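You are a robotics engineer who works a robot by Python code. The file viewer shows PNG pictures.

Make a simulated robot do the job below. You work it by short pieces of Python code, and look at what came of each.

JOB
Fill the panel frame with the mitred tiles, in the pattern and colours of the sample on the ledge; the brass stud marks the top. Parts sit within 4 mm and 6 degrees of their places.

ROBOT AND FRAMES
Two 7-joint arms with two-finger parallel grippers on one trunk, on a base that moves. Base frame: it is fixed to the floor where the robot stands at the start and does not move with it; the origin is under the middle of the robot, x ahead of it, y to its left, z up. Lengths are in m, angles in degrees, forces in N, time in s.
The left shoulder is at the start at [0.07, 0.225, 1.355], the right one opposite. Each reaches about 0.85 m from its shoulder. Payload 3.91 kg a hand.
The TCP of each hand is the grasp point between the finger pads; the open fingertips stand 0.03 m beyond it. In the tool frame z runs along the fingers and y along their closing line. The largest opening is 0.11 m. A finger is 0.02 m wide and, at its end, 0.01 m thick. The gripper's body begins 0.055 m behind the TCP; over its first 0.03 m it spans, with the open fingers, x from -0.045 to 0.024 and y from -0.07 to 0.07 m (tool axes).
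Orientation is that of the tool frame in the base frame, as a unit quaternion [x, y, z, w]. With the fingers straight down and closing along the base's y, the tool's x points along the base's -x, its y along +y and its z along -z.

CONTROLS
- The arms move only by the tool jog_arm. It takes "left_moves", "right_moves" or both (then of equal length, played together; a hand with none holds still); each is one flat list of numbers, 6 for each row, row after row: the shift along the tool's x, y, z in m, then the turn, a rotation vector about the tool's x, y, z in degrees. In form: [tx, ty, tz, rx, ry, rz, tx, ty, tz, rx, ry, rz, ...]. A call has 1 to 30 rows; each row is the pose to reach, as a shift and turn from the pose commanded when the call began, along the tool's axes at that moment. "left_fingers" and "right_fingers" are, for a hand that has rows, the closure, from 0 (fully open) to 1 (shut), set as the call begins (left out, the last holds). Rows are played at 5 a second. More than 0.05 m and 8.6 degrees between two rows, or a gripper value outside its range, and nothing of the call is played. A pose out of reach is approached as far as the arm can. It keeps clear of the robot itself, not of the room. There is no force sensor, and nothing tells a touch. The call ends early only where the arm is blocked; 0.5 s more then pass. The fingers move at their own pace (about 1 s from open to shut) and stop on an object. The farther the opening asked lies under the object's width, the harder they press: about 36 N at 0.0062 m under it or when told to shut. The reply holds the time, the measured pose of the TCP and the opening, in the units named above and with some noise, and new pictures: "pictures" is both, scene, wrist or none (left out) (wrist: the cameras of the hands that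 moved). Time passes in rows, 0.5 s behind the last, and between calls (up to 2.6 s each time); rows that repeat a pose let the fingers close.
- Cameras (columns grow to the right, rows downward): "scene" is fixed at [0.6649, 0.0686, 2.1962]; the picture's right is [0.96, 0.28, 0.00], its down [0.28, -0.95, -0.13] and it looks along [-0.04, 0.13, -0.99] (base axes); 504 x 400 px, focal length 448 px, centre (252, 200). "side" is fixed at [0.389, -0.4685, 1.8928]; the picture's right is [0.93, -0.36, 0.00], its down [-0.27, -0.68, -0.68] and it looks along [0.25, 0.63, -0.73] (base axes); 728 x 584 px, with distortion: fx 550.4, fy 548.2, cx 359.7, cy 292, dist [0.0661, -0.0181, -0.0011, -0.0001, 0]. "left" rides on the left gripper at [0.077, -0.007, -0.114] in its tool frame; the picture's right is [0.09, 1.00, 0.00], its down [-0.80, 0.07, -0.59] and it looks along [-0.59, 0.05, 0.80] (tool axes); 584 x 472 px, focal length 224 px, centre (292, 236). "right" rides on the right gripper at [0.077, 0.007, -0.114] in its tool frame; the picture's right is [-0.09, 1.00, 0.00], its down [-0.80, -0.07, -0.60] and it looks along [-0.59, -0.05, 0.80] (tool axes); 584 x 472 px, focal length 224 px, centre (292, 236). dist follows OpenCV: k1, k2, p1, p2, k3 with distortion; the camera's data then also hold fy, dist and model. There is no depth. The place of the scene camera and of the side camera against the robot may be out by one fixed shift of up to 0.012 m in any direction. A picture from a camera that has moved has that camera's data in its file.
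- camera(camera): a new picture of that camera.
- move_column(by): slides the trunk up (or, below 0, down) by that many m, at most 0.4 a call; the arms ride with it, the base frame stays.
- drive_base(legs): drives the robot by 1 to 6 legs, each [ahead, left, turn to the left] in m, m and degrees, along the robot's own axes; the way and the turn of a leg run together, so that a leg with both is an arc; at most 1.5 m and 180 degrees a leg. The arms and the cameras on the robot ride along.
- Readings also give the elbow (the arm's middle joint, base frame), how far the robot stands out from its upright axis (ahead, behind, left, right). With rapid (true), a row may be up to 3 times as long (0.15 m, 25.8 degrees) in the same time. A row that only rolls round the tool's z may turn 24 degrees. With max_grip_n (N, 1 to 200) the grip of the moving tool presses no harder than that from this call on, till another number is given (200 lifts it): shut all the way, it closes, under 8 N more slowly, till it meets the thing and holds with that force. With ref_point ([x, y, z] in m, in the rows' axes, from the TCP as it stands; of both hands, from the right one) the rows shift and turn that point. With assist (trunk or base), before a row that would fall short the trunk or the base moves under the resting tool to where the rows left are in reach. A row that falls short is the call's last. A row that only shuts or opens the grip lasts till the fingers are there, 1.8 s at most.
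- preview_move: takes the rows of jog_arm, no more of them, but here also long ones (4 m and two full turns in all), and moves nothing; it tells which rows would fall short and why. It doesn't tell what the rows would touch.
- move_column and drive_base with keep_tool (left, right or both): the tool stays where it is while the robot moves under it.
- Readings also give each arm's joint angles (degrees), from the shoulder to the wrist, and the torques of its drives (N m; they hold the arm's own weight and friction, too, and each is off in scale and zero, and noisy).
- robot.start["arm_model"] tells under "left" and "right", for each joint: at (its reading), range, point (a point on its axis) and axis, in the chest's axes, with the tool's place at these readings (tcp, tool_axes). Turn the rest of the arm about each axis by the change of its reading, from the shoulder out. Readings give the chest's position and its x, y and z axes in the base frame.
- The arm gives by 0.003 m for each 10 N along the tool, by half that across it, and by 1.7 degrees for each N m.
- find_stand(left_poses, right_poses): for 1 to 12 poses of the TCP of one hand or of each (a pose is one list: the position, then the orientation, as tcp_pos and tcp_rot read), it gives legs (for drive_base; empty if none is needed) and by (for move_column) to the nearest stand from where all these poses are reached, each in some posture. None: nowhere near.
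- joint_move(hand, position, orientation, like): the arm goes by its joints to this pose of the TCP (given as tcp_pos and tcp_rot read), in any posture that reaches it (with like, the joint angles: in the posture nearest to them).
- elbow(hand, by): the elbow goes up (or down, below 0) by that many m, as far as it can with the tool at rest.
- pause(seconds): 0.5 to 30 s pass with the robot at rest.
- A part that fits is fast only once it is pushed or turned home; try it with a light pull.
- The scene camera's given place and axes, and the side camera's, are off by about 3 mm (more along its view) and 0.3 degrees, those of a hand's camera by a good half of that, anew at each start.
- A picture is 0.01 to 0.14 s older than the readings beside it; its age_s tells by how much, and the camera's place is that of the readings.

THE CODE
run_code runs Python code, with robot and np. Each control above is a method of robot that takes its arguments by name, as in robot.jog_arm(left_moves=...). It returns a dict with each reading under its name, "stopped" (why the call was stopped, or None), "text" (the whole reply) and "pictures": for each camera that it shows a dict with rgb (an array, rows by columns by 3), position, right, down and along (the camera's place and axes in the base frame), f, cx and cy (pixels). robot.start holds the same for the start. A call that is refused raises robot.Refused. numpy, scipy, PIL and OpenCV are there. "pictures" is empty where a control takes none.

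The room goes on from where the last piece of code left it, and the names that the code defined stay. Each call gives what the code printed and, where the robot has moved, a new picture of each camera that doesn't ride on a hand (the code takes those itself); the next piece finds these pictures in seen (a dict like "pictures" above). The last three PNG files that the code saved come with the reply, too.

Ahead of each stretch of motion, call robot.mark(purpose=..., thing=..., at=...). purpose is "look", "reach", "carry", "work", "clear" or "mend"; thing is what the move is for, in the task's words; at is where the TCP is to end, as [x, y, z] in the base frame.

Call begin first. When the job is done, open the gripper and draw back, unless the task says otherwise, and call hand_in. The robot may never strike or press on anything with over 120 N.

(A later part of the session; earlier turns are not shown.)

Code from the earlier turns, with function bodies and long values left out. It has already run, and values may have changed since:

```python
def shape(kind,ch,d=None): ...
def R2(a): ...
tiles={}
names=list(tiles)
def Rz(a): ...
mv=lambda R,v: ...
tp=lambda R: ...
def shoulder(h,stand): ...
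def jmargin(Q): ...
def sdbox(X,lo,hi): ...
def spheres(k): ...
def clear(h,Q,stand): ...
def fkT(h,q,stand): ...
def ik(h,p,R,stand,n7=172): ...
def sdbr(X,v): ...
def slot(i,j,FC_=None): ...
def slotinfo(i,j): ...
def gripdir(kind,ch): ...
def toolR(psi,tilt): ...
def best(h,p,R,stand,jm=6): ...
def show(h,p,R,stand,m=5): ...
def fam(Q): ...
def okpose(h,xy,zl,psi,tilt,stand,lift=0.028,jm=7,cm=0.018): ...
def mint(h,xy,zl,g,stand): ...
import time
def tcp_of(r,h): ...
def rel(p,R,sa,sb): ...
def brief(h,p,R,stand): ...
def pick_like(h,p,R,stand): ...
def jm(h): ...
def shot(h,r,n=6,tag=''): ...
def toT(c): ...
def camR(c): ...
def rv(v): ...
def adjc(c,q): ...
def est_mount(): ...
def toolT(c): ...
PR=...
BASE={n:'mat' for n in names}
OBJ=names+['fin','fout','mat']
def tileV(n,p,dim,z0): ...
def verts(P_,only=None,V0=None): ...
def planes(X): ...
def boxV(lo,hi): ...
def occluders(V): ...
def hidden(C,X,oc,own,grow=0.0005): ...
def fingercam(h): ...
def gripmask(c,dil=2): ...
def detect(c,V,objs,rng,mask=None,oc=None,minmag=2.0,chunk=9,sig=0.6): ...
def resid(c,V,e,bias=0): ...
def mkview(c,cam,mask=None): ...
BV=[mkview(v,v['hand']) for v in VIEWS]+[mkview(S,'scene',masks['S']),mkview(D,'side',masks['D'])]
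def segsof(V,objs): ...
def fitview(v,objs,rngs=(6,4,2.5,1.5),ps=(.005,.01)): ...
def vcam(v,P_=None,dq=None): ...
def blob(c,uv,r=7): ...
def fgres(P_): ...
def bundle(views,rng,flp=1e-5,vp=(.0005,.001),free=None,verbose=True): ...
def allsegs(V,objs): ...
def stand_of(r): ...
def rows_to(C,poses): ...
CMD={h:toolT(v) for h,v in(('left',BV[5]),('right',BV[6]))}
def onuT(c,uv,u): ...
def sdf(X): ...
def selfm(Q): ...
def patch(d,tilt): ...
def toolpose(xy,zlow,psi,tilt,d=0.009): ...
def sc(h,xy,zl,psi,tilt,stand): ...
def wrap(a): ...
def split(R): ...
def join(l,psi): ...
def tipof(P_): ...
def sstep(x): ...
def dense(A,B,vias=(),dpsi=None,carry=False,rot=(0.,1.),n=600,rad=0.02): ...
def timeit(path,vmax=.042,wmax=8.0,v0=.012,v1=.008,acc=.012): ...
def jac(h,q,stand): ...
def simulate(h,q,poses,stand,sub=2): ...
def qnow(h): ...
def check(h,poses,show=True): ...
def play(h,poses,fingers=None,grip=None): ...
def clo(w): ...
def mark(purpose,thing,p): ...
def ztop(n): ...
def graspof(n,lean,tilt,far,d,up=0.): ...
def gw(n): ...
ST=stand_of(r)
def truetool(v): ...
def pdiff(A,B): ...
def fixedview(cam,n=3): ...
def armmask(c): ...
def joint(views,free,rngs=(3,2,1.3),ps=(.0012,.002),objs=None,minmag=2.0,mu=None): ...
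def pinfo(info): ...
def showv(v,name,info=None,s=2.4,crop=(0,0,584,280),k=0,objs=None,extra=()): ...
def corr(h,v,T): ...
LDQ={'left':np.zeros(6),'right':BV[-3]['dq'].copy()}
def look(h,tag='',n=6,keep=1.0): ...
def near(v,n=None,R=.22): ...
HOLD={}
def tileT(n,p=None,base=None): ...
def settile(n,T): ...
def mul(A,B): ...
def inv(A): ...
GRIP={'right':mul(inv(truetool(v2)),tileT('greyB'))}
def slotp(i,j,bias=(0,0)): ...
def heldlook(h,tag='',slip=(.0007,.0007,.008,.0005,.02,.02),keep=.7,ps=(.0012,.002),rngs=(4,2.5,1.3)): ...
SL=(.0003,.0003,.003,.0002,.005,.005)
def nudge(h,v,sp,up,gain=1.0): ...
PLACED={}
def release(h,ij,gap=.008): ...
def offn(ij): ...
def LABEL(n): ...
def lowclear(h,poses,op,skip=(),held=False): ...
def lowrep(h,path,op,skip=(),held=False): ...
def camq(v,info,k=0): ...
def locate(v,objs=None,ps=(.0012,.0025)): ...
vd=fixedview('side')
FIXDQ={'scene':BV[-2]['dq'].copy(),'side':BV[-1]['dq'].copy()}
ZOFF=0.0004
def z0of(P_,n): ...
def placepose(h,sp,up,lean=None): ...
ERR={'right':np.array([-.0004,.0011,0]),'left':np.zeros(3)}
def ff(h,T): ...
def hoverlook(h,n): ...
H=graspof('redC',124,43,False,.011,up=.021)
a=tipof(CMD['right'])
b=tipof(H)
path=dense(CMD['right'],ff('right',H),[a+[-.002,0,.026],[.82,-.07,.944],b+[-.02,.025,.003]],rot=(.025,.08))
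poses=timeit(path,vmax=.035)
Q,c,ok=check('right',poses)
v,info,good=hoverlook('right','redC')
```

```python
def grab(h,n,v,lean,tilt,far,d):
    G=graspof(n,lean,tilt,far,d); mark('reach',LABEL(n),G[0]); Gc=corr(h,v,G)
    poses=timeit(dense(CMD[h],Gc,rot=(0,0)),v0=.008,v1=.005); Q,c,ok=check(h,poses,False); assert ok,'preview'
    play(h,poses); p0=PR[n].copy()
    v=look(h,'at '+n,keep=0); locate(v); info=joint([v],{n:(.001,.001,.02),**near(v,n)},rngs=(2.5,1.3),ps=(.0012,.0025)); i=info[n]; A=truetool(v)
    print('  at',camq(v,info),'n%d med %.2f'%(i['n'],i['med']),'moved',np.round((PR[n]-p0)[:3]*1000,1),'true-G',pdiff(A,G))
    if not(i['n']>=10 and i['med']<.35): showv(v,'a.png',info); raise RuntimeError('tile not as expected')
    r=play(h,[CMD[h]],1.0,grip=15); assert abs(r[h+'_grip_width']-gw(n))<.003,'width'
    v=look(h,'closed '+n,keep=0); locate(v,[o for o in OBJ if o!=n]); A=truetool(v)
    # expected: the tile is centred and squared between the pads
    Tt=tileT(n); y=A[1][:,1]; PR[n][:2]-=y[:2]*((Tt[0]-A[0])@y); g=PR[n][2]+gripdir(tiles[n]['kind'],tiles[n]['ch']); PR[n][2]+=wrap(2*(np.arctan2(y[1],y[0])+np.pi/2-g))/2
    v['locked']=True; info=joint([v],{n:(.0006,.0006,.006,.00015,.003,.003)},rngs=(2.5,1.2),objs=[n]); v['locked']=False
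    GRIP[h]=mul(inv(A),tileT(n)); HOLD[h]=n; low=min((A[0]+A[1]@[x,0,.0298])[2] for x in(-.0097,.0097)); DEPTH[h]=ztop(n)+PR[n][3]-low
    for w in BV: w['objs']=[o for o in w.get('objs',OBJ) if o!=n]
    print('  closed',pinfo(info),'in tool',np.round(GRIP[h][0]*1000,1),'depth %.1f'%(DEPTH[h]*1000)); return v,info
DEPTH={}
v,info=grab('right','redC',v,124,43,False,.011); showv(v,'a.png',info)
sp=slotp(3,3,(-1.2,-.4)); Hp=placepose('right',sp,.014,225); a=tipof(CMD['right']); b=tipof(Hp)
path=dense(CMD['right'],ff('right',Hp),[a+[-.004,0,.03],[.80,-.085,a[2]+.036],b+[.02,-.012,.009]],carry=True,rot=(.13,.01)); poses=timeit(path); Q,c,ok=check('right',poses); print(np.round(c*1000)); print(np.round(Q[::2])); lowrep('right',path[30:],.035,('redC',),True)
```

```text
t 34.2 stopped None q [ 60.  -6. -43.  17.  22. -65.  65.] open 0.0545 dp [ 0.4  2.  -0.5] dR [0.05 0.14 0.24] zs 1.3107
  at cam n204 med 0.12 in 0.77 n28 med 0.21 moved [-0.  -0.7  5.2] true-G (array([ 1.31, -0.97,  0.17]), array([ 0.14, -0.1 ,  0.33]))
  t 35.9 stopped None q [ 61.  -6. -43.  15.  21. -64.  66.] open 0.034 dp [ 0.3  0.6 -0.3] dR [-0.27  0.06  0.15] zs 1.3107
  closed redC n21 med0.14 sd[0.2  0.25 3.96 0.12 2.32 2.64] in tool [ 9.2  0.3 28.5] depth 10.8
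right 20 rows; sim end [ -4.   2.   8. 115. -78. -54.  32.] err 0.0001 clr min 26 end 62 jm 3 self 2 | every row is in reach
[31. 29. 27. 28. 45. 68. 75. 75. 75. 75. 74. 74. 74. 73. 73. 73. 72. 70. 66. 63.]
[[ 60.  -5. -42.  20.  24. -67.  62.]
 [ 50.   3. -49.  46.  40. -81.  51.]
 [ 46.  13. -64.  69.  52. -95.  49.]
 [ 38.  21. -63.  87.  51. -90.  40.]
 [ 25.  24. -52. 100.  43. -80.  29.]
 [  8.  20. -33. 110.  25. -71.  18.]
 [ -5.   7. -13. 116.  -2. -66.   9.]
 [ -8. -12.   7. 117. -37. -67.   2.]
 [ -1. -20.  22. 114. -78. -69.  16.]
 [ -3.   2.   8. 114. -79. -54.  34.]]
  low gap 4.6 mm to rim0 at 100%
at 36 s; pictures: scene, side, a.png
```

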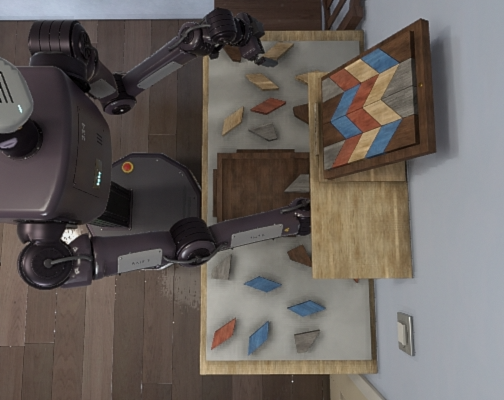

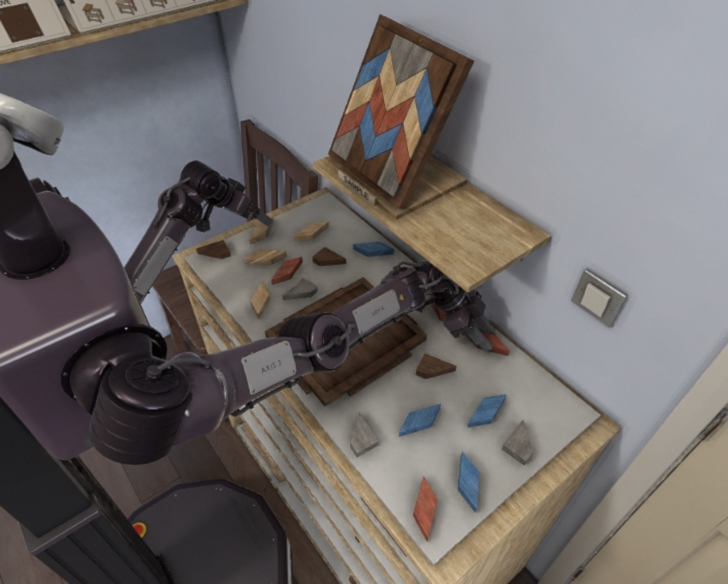

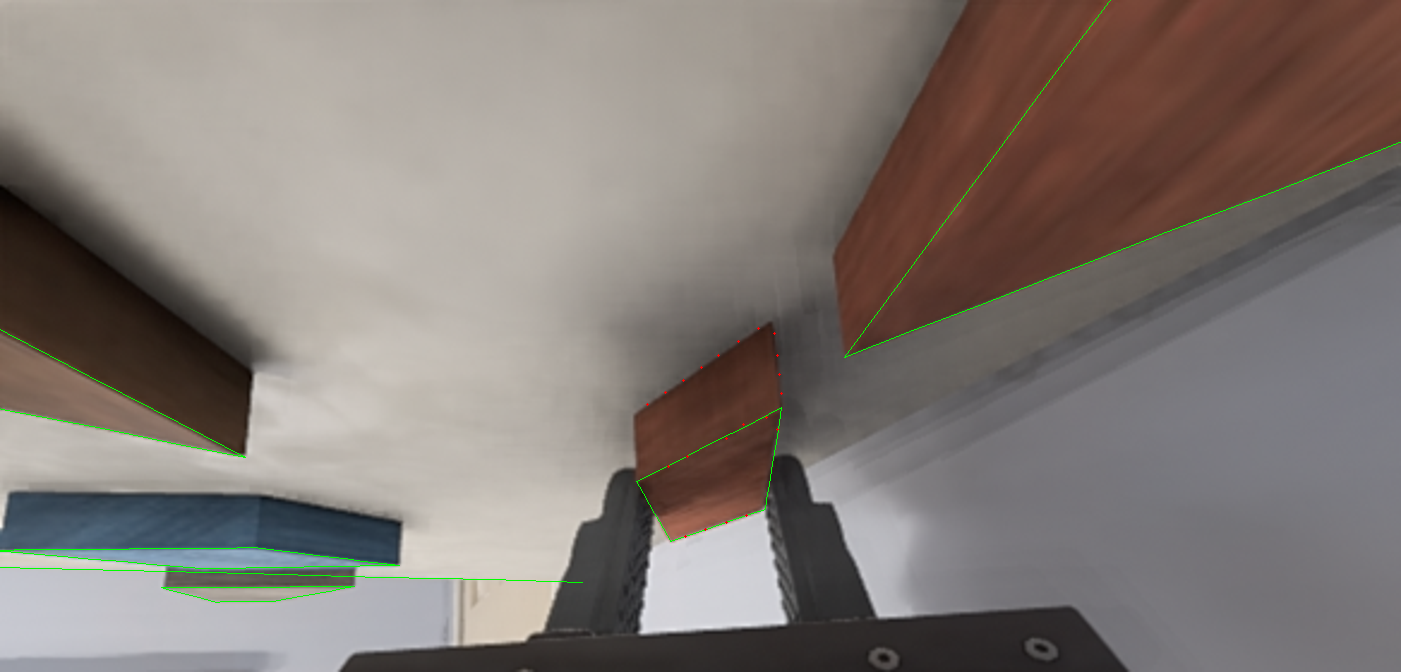

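```python
def heldlook(h,tag='',slip=SL):
    n=HOLD[h]; v=look(h,tag,keep=0); objs=[o for o in OBJ if o!=n]
    settile(n,mul(truetool(v),GRIP[h])); info0=locate(v,objs); s=camq(v,info0)
    settile(n,mul(truetool(v),GRIP[h])); p0=PR[n].copy(); v['locked']=True
    info=joint([v],{n:slip},rngs=(2.5,1.2),objs=[n]); v['locked']=False; i=info[n]
    print('  held',s,'| n%d med %.2f'%(i['n'],i['med']),'slip',np.round((PR[n]-p0)*1000,1),'true-cmd',pdiff(truetool(v),CMD[h])[0])
    info['_es'][0]=np.vstack([info['_es'][0],info0['_es'][0]]); info['ok']=i['n']>=10 and i['med']<.36; return v,info
def heldoff(h,sp):
    n=HOLD[h]; return np.round(np.r_[(PR[n][:2]-sp[:2])*1000,np.degrees(wrap(2*(PR[n][2]-sp[2]))/2),(PR[n][3]+PR['zm'][0]-PR['fr'][7]-ZOFF)*1000,np.degrees(PR[n][4:6])],2)
sp=slotp(1,2,(-1.8,-.2)); Hp=placepose('right',sp,.008,225); a=tipof(CMD['right']); b=tipof(Hp)
mark('carry','red tile',placepose('right',sp,0,225)[0])
path=dense(CMD['right'],ff('right',Hp),[a+[-.004,0,.03],[.79,-.06,a[2]+.038],b+[0,-.012,.014]],carry=True,rot=(.13,.01)); poses=timeit(path); Q,c,ok=check('right',poses); print(np.round(c*1000)); print(np.round(Q[::2])); g=lowrep('right',path[30:],.035,('redC',),True)
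if ok and c.min()>.02 and g>.003:
    r=play('right',poses); v,info=heldlook('right','over slot'); print(heldoff('right',sp)); showv(v,'a.png',info)
```

```text
right 20 rows; sim end [ -3. -14.  -3. 105. -42. -67.  -2.] err 0.0001 clr min 26 end 56 jm 7 self 1 | every row is in reach
[31. 29. 26. 26. 41. 64. 77. 77. 76. 76. 76. 75. 74. 74. 73. 72. 72. 70. 63. 57.]
[[ 60.  -5. -42.  20.  24. -67.  62.]
 [ 51.   2. -49.  45.  39. -81.  52.]
 [ 47.  11. -64.  67.  51. -94.  49.]
 [ 40.  19. -66.  85.  51. -91.  42.]
 [ 30.  22. -59.  96.  45. -83.  32.]
 [ 17.  19. -45. 105.  31. -74.  22.]
 [  5.  11. -29. 109.  10. -67.  13.]
 [ -2.  -1. -15. 111. -16. -66.   6.]
 [ -3. -12.  -4. 109. -37. -68.   0.]
 [ -2. -16.  -2. 106. -45. -68.  -2.]]
  low gap 3.9 mm to greyB at 87%
  t 41.4 stopped None q [ 11.  15. -23. 105. -51. -52.  39.] open 0.034 dp [ 0.5  0.4 -0.7] dR [-0.1  -0.08 -0.27] zs 1.3105
  held cam n273 med 0.18 in 0.76 | n22 med 0.22 slip [-0.  -0.3  1.4  0.3 -3.8 -1.7] true-cmd [-0.5  -0.26 -0.99]
[-0.09 -1.7  -0.02  7.33 -0.34 -0.15]
at 41 s; pictures: scene, side, a.png
```

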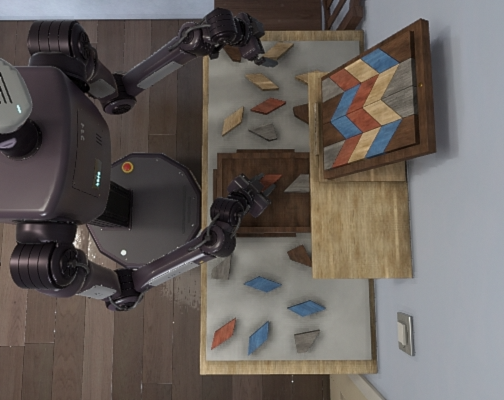

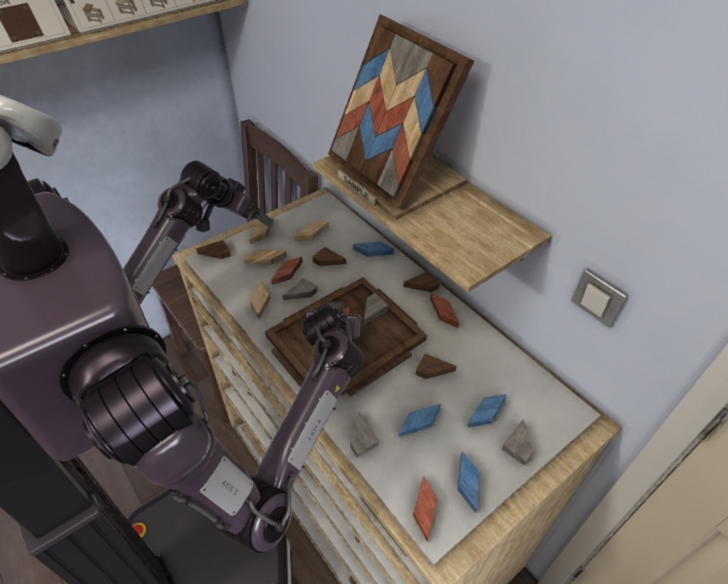

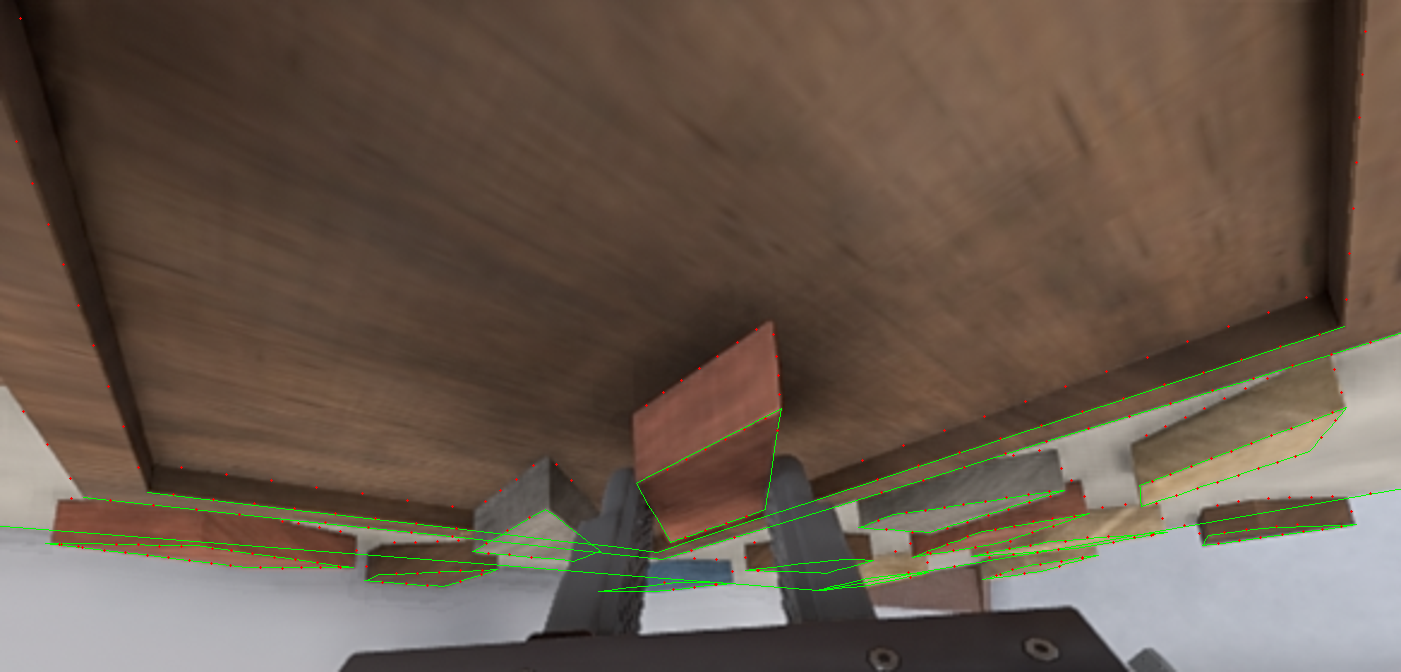

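```python
def lower(h,v,sp,up,vias=(),upd=True):
    n=HOLD[h]
    if upd: GRIP[h]=mul(inv(truetool(v)),tileT(n))
    lean=np.degrees(split(CMD[h][1])[1]); Tc=corr(h,v,placepose(h,sp,up,lean))
    vs=[tipof(corr(h,v,placepose(h,sp+np.r_[np.array(o[:2])/1000,0],o[2]/1000,lean))) for o in vias]
    poses=timeit(dense(CMD[h],Tc,vs,carry=True,rot=(0,.004),rad=.0015),vmax=.008 if vias else .012,wmax=2,v0=.004,v1=.003,acc=.003)
    Q,c,ok=check(h,poses,False); assert ok,'preview'
    play(h,poses); v,info=heldlook(h,'in slot'); print('  off',heldoff(h,sp)); return v,info
def release(h,ij,gap=.008):
    n=HOLD[h]; mark('clear',LABEL(n),CMD[h][0]); r=play(h,[CMD[h]],clo(gw(n)+gap)); p0=PR[n].copy()
    del HOLD[h]; BASE[n]='frame'; PR[n]=np.r_[PR[n][:3],0,0,0]; PLACED[ij]=n
    v=look(h,'released '+n,keep=0); locate(v,[o for o in OBJ if o!=n]); info=joint([v],{n:(.0007,.0007,.012,.0003)},rngs=(3,1.3),ps=(.0012,.0025)); i=info[n]
    print('  released',camq(v,info),'n%d med %.2f z %.1f'%(i['n'],i['med'],PR[n][3]*1000),'shift',np.round((PR[n]-p0)[:3]*1000,1),'off nominal',offn(ij)); PR[n][3]=0; v['objs']=list(OBJ); return v,info
v,info=lower('right',v,sp,.0006)
o=heldoff('right',sp)
if np.abs(o[:2]).max()<.9 and abs(o[2])<.8: v,info=release('right',(1,2))
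showv(v,'a.png',info)
```

```text
t 42.2 stopped None q [ 10.  15. -24. 104. -49. -50.  37.] open 0.034 dp [ 0.4  2.5 -0.6] dR [-0.02 -0.17 -0.09] zs 1.3105
  held cam n263 med 0.20 in 0.76 | n22 med 0.23 slip [-0.2 -0.3 -0.   0.2 -3.8 -1.1] true-cmd [-0.29  0.73 -1.01]
  off [ 0.07  0.8   0.05  0.83 -0.09 -0.15]
  t 43.0 stopped None q [ 10.  15. -24. 104. -49. -51.  37.] open 0.0427 dp [ 0.4  2.8 -0.3] dR [-0.09 -0.07  0.02] zs 1.3105
  released cam n285 med 0.19 in 0.78 n28 med 0.20 z 0.4 shift [ 0.3  0.2 -7.3] off nominal [-1.47  0.8  -0.37]
at 43 s; pictures: scene, side, a.png
```

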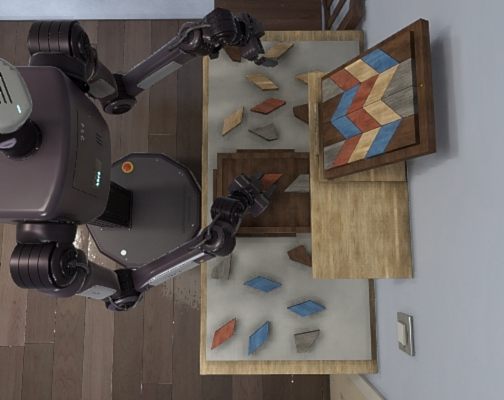

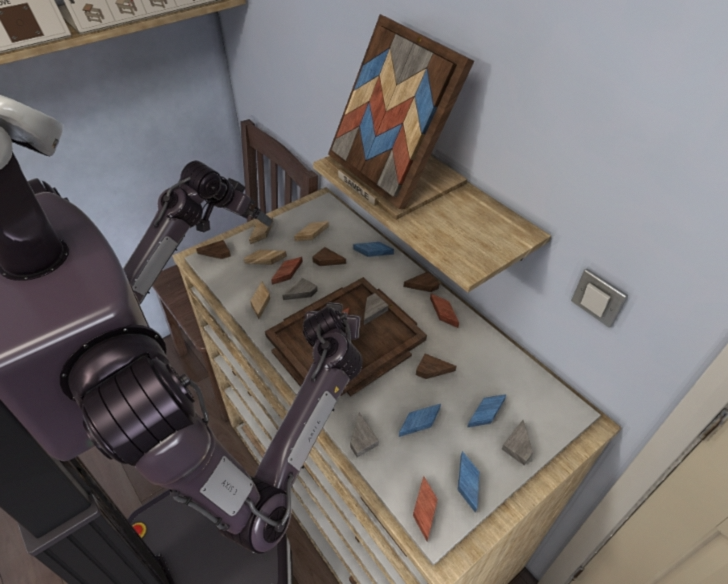

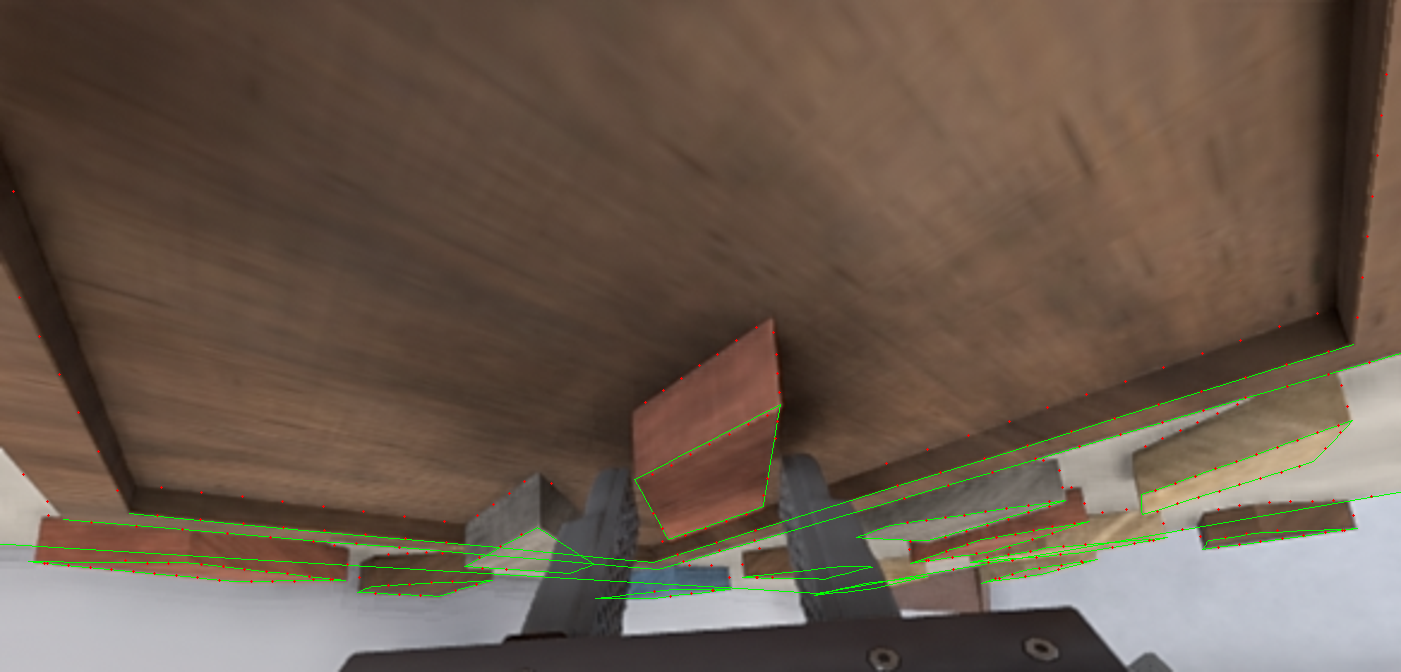

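```python
BV.insert(-2,v); ERR['right']=np.array([-.0003,.0007,-.0005])
def checkfrom(h,q,C,poses,lab=''):
    Q,E=simulate(h,q,poses,ST); c=clear(h,Q,ST); print(lab,len(poses),'rows; end',np.round(Q[-1]),'err %.4f'%E.max(),'clr min %d end %d'%(c.min()*1000,c[-1]*1000),'jm %d self %d'%(jmargin(Q).min(),selfm(Q).min())); return Q
def prev(h,poses,m=30):
    ps=[poses[i] for i in np.unique(np.linspace(0,len(poses)-1,m).round().astype(int))]
    return robot.preview_move(**{h+'_moves':rows_to(CMD[h],ps).ravel().tolist()})['text'][:400]
def virtual(h,n,G):
    "place pose function for a grasp not yet made"
    HOLD[h]=n; GRIP[h]=mul(inv(G),tileT(n))
for tilt in(43,46):
    H=graspof('redB',245,tilt,False,.011,up=.021); a=tipof(CMD['right']); b=tipof(H)
    path=dense(CMD['right'],ff('right',H),[a+[-.001,-.001,.028],[.80,.0,.945],b+[-.02,-.015,.004]],rot=(.03,.08)); poses=timeit(path,vmax=.035); Q=checkfrom('right',qnow('right'),None,poses,'reach'); lowrep('right',path[50:],.055)
    G=graspof('redB',245,tilt,False,.011); lowrep('right',[G],.055,('redB',)); virtual('right','redB',G); sp=slotp(2,2,(-1.8,0)); Hp=placepose('right',sp,.022,135); Tp=placepose('right',sp,0,135); a=tipof(G); b=tipof(Hp)
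    path2=dense(G,Hp,[a+[-.003,0,.03],[.80,-.02,a[2]+.04],b+[.012,-.006,.005]],carry=True,rot=(.10,.005)); p2=timeit(path2); Q2=checkfrom('right',Q[-1],None,[G]+p2+[Tp],'carry'); print(np.round(Q2[::3])); lowrep('right',path2[40:],.035,('redB',),True); lowrep('right',[Tp],.043,('redB',))
    del HOLD['right']; print(prev('right',poses+[G]+p2+[Tp]))
```

```text
reach 12 rows; end [ 67.   2.  30.   5. -32. -59. -54.] err 0.0002 clr min 12 end 26 jm 3 self 34
  low gap 10.5 mm to redB at 100%
  low gap 18.9 mm to brownD at 0%
carry 22 rows; end [  49.   12.  -90.   87.   44. -110.   76.] err 0.0002 clr min 26 end 48 jm 2 self 8
[[  65.   -0.   39.    6.  -17.  -61.  -71.]
 [  53.    5.   10.   33.  -70.  -50.   -9.]
 [  27.   -1.   12.   77.  -73.  -59.   16.]
 [  10.    1.   -4.  100.  -37.  -63.   19.]
 [  14.   19.  -39.  106.   11.  -71.   31.]
 [  40.   23.  -76.  100.   39.  -92.   54.]
 [  50.   15.  -88.   92.   43. -109.   72.]
 [  49.   12.  -90.   87.   44. -110.   76.]]
  low gap 3.0 mm to redC at 100%
  low gap 7.1 mm to redC at 0%
every row is in reach
reach 12 rows; end [ 66.   3.  34.   5. -32. -59. -57.] err 0.0002 clr min 22 end 27 jm 3 self 34
  low gap 10.5 mm to redB at 100%
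  low gap 10.6 mm to brownD at 0%
carry 22 rows; end [  51.   12.  -93.   87.   41. -110.   80.] err 0.0002 clr min 27 end 40 jm 2 self 0
[[  64.    0.   43.    6.  -17.  -61.  -74.]
 [  52.    5.   14.   33.  -70.  -51.  -12.]
 [  25.   -4.   16.   78.  -72.  -58.   11.]
 [   7.   -2.   -2.  101.  -32.  -61.   11.]
 [  12.   17.  -39.  106.   24.  -67.   18.]
 [  47.   20.  -88.   95.   69.  -93.   34.]
 [  55.   13.  -96.   90.   52. -111.   69.]
 [  51.   12.  -93.   87.   41. -110.   80.]]
  low gap 3.0 mm to redC at 100%
  low gap 7.3 mm to redC at 0%
every row is in reach
at 43 s; pictures: scene, side
```

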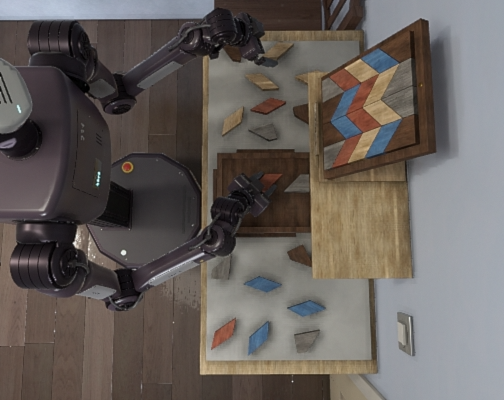

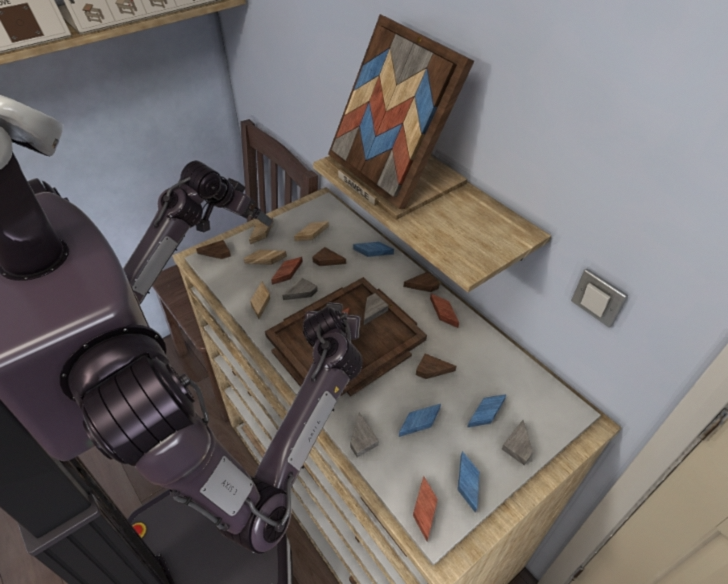

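```python
ST_keep=ST.copy()
def simseq(h,q,C,legs,stand):
    global ST
    keep=ST; ST=stand
    for lab,path,op,skip,held in legs:
        poses=timeit(path); Q=checkfrom(h,q,None,poses,lab); q=Q[-1]; lowrep(h,path[60:],op,skip,held)
    ST=keep; return q
for zs in(1.28,1.26,1.24):
  for tilt in(44,):
    s=np.r_[ST[:3],zs]; print('--',zs,tilt)
    C=(CMD['right'][0]+[0,0,.03],CMD['right'][1]); q=simulate('right',qnow('right'),[C]*5,s)[0][-1]
    H=graspof('brownC',173,tilt,False,.009,up=.02); G=graspof('brownC',173,tilt,False,.009); virtual('right','brownC',G); a=tipof(G); Hp=placepose('right',slotp(0,0),.022); b=tipof(Hp)
    H2=graspof('redB',245,tilt,False,.011,up=.021); G2=graspof('redB',245,tilt,False,.011); Tp=placepose('right',slotp(0,0),.0)
    q=simseq('right',q,C,[('to brownC',dense(C,H,[[.85,.08,.945]],rot=(0,.08)),.067,(),False),('down',dense(H,G,rot=(0,0)),.067,(),False),('carry',dense(G,Hp,[a+[-.003,0,.03],[.87,.11,b[2]+.003]],carry=True,rot=(.03,.01)),.049,('brownC',),True),
       ('in',dense(Hp,Tp,rot=(0,0)),.057,('brownC',),False),('to redB',dense(Tp,H2,[tipof(Tp)+[0,0,.026],[.84,.01,.945]],rot=(.03,.04)),.055,('brownC',),False),('down',dense(H2,G2,rot=(0,0)),.055,('brownC',),False)],s)
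    del HOLD['right']
```

```text
-- 1.28 44
to brownC 13 rows; end [ 59.  -5. -51.  38.  -9. -55.  63.] err 0.0001 clr min 31 end 31 jm 16 self 21
  low gap 10.8 mm to greyB at 46%
down 3 rows; end [ 59.  -7. -52.  33.  -7. -52.  63.] err 0.0001 clr min 36 end 38 jm 16 self 39
  low gap 8.2 mm to greyB at 100%
carry 8 rows; end [ 42.   7. -59.  83. -10. -75.  68.] err 0.0001 clr min 25 end 70 jm 17 self 24
  low gap 3.0 mm to greyB at 100%
in 3 rows; end [ 42.   8. -62.  81.  -8. -73.  69.] err 0.0000 clr min 48 end 48 jm 30 self 26
  low gap -9.0 mm to greyB at 100%
to redB 14 rows; end [ 68.   4.  23.   7. -46. -56. -39.] err 0.0001 clr min 12 end 26 jm 4 self 20
  low gap 10.2 mm to redB at 100%
down 3 rows; end [ 67.   3.  28.   5. -37. -57. -49.] err 0.0001 clr min 26 end 26 jm 3 self 35
  low gap 10.1 mm to redB at 60%
-- 1.26 44
to brownC 13 rows; end [ 60.  -4. -52.  40. -14. -57.  67.] err 0.0001 clr min 29 end 29 jm 8 self 21
  low gap 10.8 mm to greyB at 46%
down 3 rows; end [ 60.  -5. -53.  37. -12. -54.  67.] err 0.0000 clr min 35 end 38 jm 18 self 36
  low gap 8.2 mm to greyB at 100%
carry 8 rows; end [ 44.   7. -56.  84. -18. -77.  74.] err 0.0001 clr min 25 end 70 jm 19 self 28
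  low gap 3.0 mm to greyB at 100%
in 3 rows; end [ 44.   8. -60.  82. -16. -75.  75.] err 0.0001 clr min 48 end 48 jm 30 self 32
  low gap -9.0 mm to greyB at 100%
to redB 14 rows; end [ 71.   5.  18.   5. -52. -53. -31.] err 0.0002 clr min 12 end 26 jm 3 self 21
  low gap 10.2 mm to redB at 100%
down 3 rows; end [ 69.   4.  22.   4. -45. -55. -39.] err 0.0001 clr min 26 end 26 jm 2 self 38
  low gap 10.1 mm to redB at 60%
-- 1.24 44
to brownC 13 rows; end [ 65.  -2. -56.  41. -25. -57.  80.] err 0.0002 clr min 19 end 19 jm 8 self 36
  low gap 10.8 mm to greyB at 46%
down 3 rows; end [ 64.  -3. -58.  38. -23. -54.  80.] err 0.0000 clr min 25 end 36 jm 20 self 38
  low gap 8.2 mm to greyB at 100%
carry 8 rows; end [ 48.   6. -55.  84. -37. -78.  90.] err 0.0001 clr min 18 end 70 jm 20 self 38
  low gap 3.0 mm to greyB at 100%
in 3 rows; end [ 49.   8. -59.  82. -34. -75.  91.] err 0.0001 clr min 48 end 48 jm 29 self 48
  low gap -9.0 mm to greyB at 100%
to redB 14 rows; end [ 72.   6.  14.   6. -57. -52. -24.] err 0.0014 clr min -4 end 26 jm 3 self 33
  low gap 10.2 mm to redB at 100%
down 3 rows; end [ 71.   5.  17.   4. -51. -53. -31.] err 0.0001 clr min 26 end 26 jm 2 self 40
  low gap 10.1 mm to redB at 60%
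at 43 s; pictures: none, as the robot has not moved
```

```python
tilt=45; dB=.007
H=graspof('brownC',173,tilt,False,dB,up=.017); a=tipof(CMD['right']); b=tipof(H)
path=dense(CMD['right'],ff('right',H),[a+[-.001,-.001,.03],[.86,.075,.946],b+[-.03,.003,.003]],rot=(.03,.10)); poses=timeit(path,vmax=.035); Q,c,ok=check('right',poses); print(np.round(c*1000)); print(np.round(Q[::2])); lowrep('right',path[50:],.067)
G=graspof('brownC',173,tilt,False,dB); lowrep('right',[G],.067,('brownC',)); print(clear('right',simulate('right',Q[-1],[G],ST)[0],ST), 'body to wall',1.003-max((G[0]+G[1]@[x,y,z])[0] for x,z in((-.045,-.055),(-.01,.03)) for y in(-.07,.07)))
if ok and c.min()>.02:
    mark('reach','brown end tile',H[0]); r=play('right',poses,clo(.065)); v,info,good=hoverlook('right','brownC'); showv(v,'a.png',info); print(clear('right',qnow('right'),ST))
```

```text
right 14 rows; sim end [ 57.  -8. -51.  32.  -2. -50.  57.] err 0.0002 clr min 35 end 35 jm 14 self 23 | every row is in reach
[61. 78. 83. 86. 86. 83. 75. 67. 56. 42. 38. 40. 41. 35.]
[[ 11.  14. -23. 105. -52. -52.  39.]
 [ 16.  11. -23. 100. -52. -58.  44.]
 [ 22.  11. -31.  95. -34. -65.  46.]
 [ 30.  12. -43.  88. -15. -69.  52.]
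 [ 41.   9. -55.  75.   1. -69.  59.]
 [ 49.   0. -53.  54.  -0. -60.  58.]
 [ 55.  -6. -51.  36.  -2. -52.  58.]]
  low gap 10.5 mm to brownC at 100%
  low gap 7.4 mm to greyB at 0%
[0.0373] body to wall 0.017498724413154143
  t 47.0 stopped None q [ 56.  -8. -50.  34.  -0. -51.  56.] open 0.0651 dp [-1.9  2.5 -0.1] dR [-0.11 -0.03 -0.1 ] zs 1.3104
  hover cam n126 med 0.26 in 0.71 cam n126 med 0.13 in 0.83 brownC n41 med 0.17 moved [-0.4 -0.3 -1.4] true-cmd (array([-1.63,  2.21, -1.64]), array([-0.06,  0.02, -0.13]))
0.035887457303504136
at 47 s; pictures: scene, side, a.png
```

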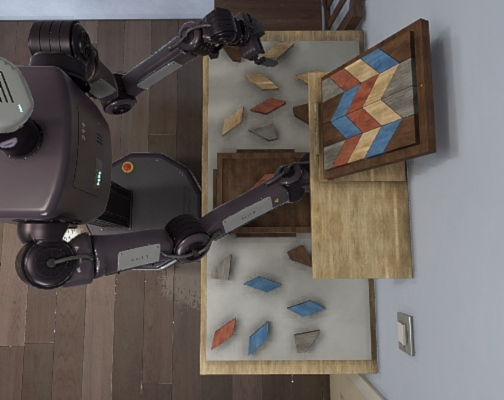

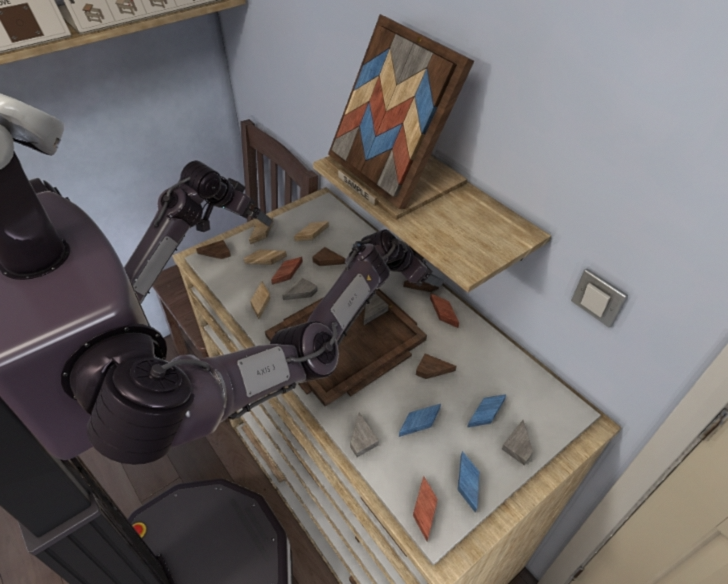

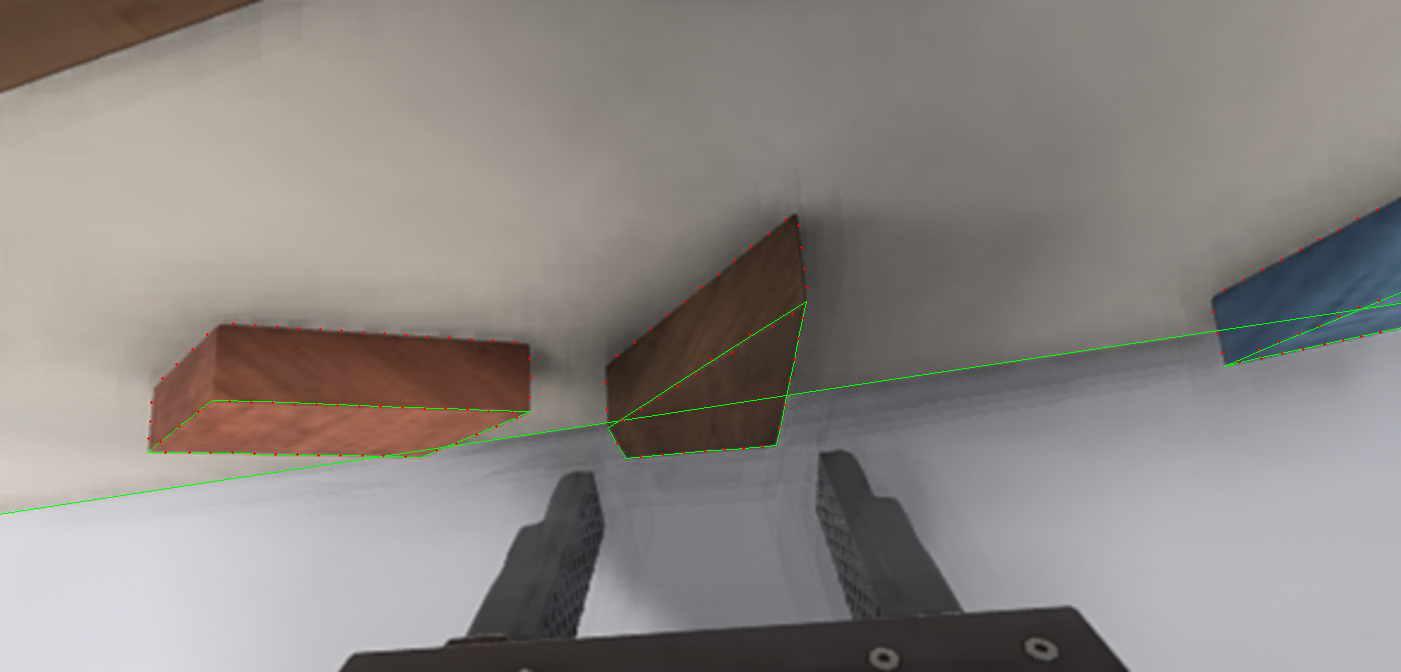

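```python
def corr(h,v,T,k=0.5):
    "command that brings the true tool to T; half of the present sideways error is taken as passing"
    A=truetool(v); C=CMD[h]; e=A[0]-C[0]; e2=e.copy(); e2[:2]=(1-k)*e[:2]+k*ERR[h][:2]; return T[0]-e2,T[1]@A[1].T@C[1]
v,info=grab('right','brownC',v,173,45,False,.0072)
sp=slotp(0,0,(0,0)); Hp=placepose('right',sp,.0235); a=tipof(CMD['right']); b=tipof(Hp); mark('carry','brown end tile',placepose('right',sp,0)[0])
path=dense(CMD['right'],ff('right',Hp),[a+[-.004,0,.031],[.87,.135,b[2]+.004]],carry=True,rot=(.03,.01)); poses=timeit(path,vmax=.03); Q,c,ok=check('right',poses); print(np.round(c*1000)); g=lowrep('right',path[30:],.049,('brownC',),True)
if ok and c.min()>.02 and g>.003:
    r=play('right',poses); v,info=heldlook('right','over slot'); print(heldoff('right',sp))
showv(v,'a.png',info)
```

```text
t 48.1 stopped None q [ 57. -10. -50.  28.   0. -47.  56.] open 0.0651 dp [-0.3  2.1 -0.1] dR [-0.17 -0.01 -0.15] zs 1.3104
  at cam n129 med 0.14 in 0.83 n41 med 0.21 moved [0.  0.1 0.4] true-G (array([0.99, 0.97, 0.  ]), array([-0.11, -0.03, -0.11]))
  t 49.7 stopped None q [ 57.  -9. -50.  29.   0. -47.  56.] open 0.0483 dp [0.  2.6 0.5] dR [ 0.01 -0.16 -0.06] zs 1.3105
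  closed brownC n36 med0.12 sd[0.22 0.12 2.58 0.1  2.38 2.13] in tool [10.7  0.1 31.8] depth 7.3
right 9 rows; sim end [ 39.   7. -62.  80.   5. -71.  57.] err 0.0001 clr min 25 end 70 jm 14 self 21 | every row is in reach
[41. 29. 26. 28. 37. 54. 72. 71. 71.]
  low gap 5.0 mm to greyB at 100%
  t 52.6 stopped None q [ 40.   7. -62.  81.   4. -72.  58.] open 0.0483 dp [ 0.2  1.  -1. ] dR [-0.2  -0.04 -0.29] zs 1.3098
  held cam n270 med 0.22 in 0.79 | n35 med 0.25 slip [-0.1 -0.2  2.3  0.1 -3.   5.4] true-cmd [-0.18  0.76 -1.53]
[ 0.09 -0.34 -0.06 22.64 -0.38  0.15]
at 53 s; pictures: scene, side, a.png
```

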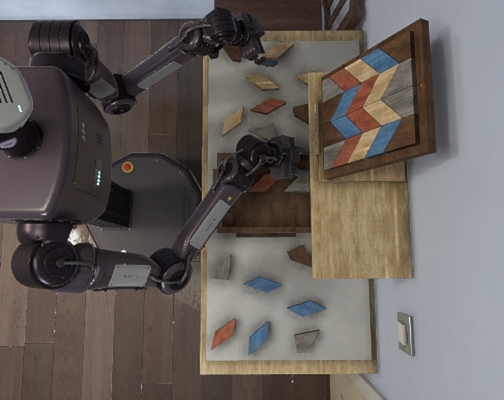

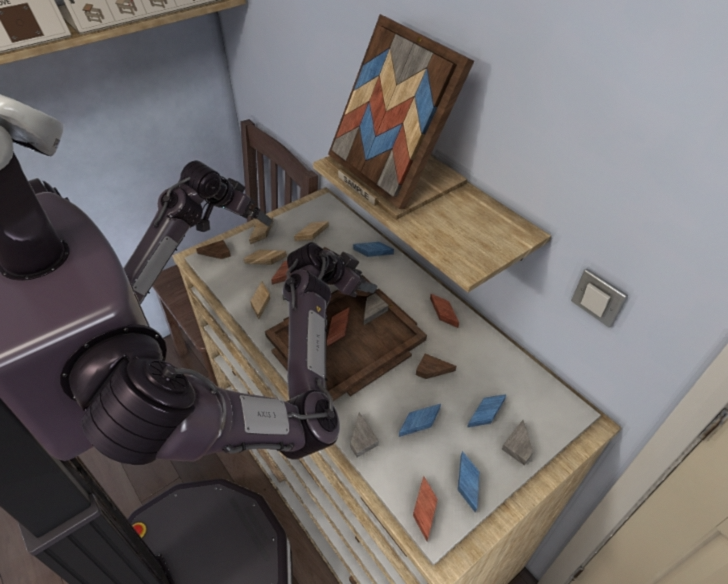

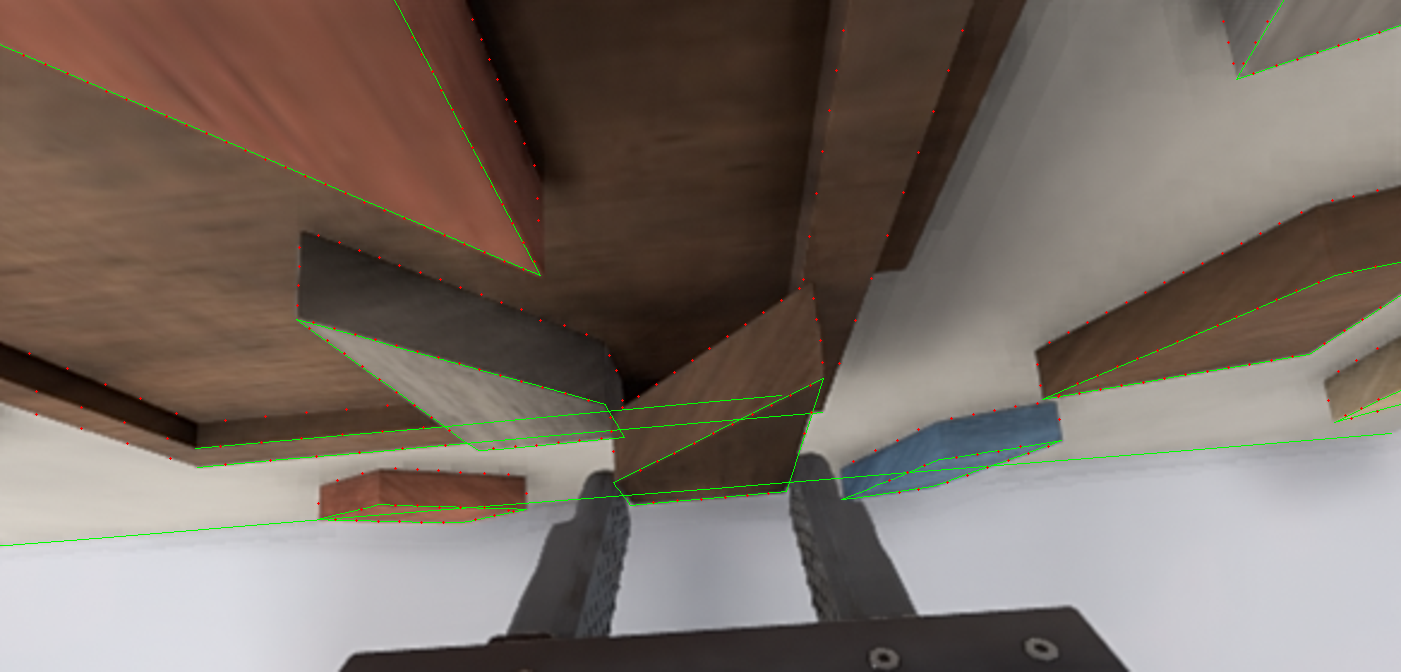

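```python
PR['zm']=np.r_[PR['zm'][0],ZOFF]
def z0of(P_,n): return P_['zm'][0] if BASE[n]=='mat' else P_['fr'][7]+P_['zm'][1]
def refine(v=None,verbose=False):
    global ZOFF,FIXDQ
    if v is not None and not any(v is w for w in BV): v['objs']=[o for o in OBJ if o not in HOLD.values()]; BV.insert(-2,v)
    bundle(BV,1.2,free=[n for n in names if n not in HOLD.values()],vp=(.0007,.0018),verbose=verbose); ZOFF=PR['zm'][1]; FIXDQ={'scene':BV[-2]['dq'].copy(),'side':BV[-1]['dq'].copy()}
    print('  placed',{ij:offn(ij).tolist() for ij in PLACED})
def reheld(h,v):
    n=HOLD[h]; settile(n,mul(truetool(v),GRIP[h])); v['locked']=True; info=joint([v],{n:SL},rngs=(2,1.2),objs=[n]); v['locked']=False; return info
def poly2(n,p): return shape(tiles[n]['kind'],tiles[n]['ch'],dict(zip('whsat',PR['dim'])))@R2(p[2]).T+p[:2]
def sep(A,B):
    best_=-9
    for X,Y in((A,B),(B,A)):
        for i in range(4):
            e=X[(i+1)%4]-X[i]; nn=np.array([e[1],-e[0]])/np.linalg.norm(e); best_=max(best_,((Y-X[i])@nn).min())
    return best_
def gaps(n,p,lim=.005):
    A=poly2(n,p); f=PR['fr']; L=(A-f[:2])@R2(f[2]); g={'top':f[3]/2-L[:,0].max(),'bot':f[3]/2+L[:,0].min(),'left':f[4]/2-L[:,1].max(),'right':f[4]/2+L[:,1].min()}
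    for ij,m in PLACED.items():
        if m!=n: g[ij]=sep(A,poly2(m,PR[m]))
    return {k:round(float(x)*1000,2) for k,x in g.items() if x<lim}
t0=time.time(); refine(v,True); print(time.time()-t0); print(pinfo(reheld('right',v))); sp=slotp(0,0); print(heldoff('right',sp),gaps('brownC',PR['brownC']),gaps('brownC',sp),gaps('greyB',PR['greyB']))
```

```text
cost 621.234981514656 2647 [0.08, 0.11, 0.08, 0.07, 0.12, 0.1, 0.11, 0.09, 0.07, 0.11, 0.15, 0.09, 0.14, 0.14]
   dim [48.9537 48.6729 48.6796 24.339  19.1292]
   fr [696.748   68.3468   1.6094 251.2534 200.8646  15.6461 918.8862 909.1916]
   zm [899.6507   0.5799]
   mat [-170.1628  287.0551 -470.0951  468.4591   -0.1612]
   left [-0.2275  0.6934  6.2841 -2.4241  2.852   3.0817]
   right [-1.2559 -0.9998 -1.5965 -0.7316 -2.7156  2.0646]
   scene [ 4.0471  2.1426  2.4052  2.6249 -3.5921  0.1763]
   side [ 7.7692 -0.2425  4.0167  1.5775 -0.253  -1.3368]
   bias [ 0.0134 -0.1002  0.1154 -0.0227]
   fl [ 0.0001 -0.0002  0.     -0.    ]
   fg [ 10.0083  -9.1669  55.5132  29.54    23.7852 -63.9568  45.5658  24.987 ]
  placed {(1, 0): [-0.01, -0.67, 0.14], (1, 2): [-1.54, 0.8, -0.39]}
6.696356534957886
brownC n35 med0.24 sd[0.19 0.1  2.13 0.09 2.88 1.88]
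[ 0.07 -0.41 -0.11 22.46 -0.37  0.12] {'top': 1.15, 'left': 1.25, (1, 0): 1.26} {'top': 1.26, 'left': 0.96, (1, 0): 1.69} {'top': 1.21}
at 53 s; pictures: none, as the robot has not moved
```

```python
sp=slotp(0,0,(0,-.25))
v,info=lower('right',v,sp,.0082,vias=[(-.3,.3,20.5),(-.3,0,12)]); print(gaps('brownC',PR['brownC']),DEPTH); showv(v,'a.png',info)
```

```text
t 53.7 stopped None q [ 40.   7. -63.  79.   5. -70.  59.] open 0.0483 dp [-0.2  1.2 -0.4] dR [-0.08  0.27 -0.33] zs 1.3099
  held cam n265 med 0.13 in 0.82 | n34 med 0.22 slip [-0.1  0.   0.1  0.1  0.2  2.4] true-cmd [-0.33  1.36  0.43]
  off [-0.3   0.64 -0.06  9.69  0.09  0.32]
{'top': 1.53, 'left': 0.49, (1, 0): 2.07} {'right': np.float64(0.007333821654413097)}
at 54 s; pictures: scene, side, a.png
```

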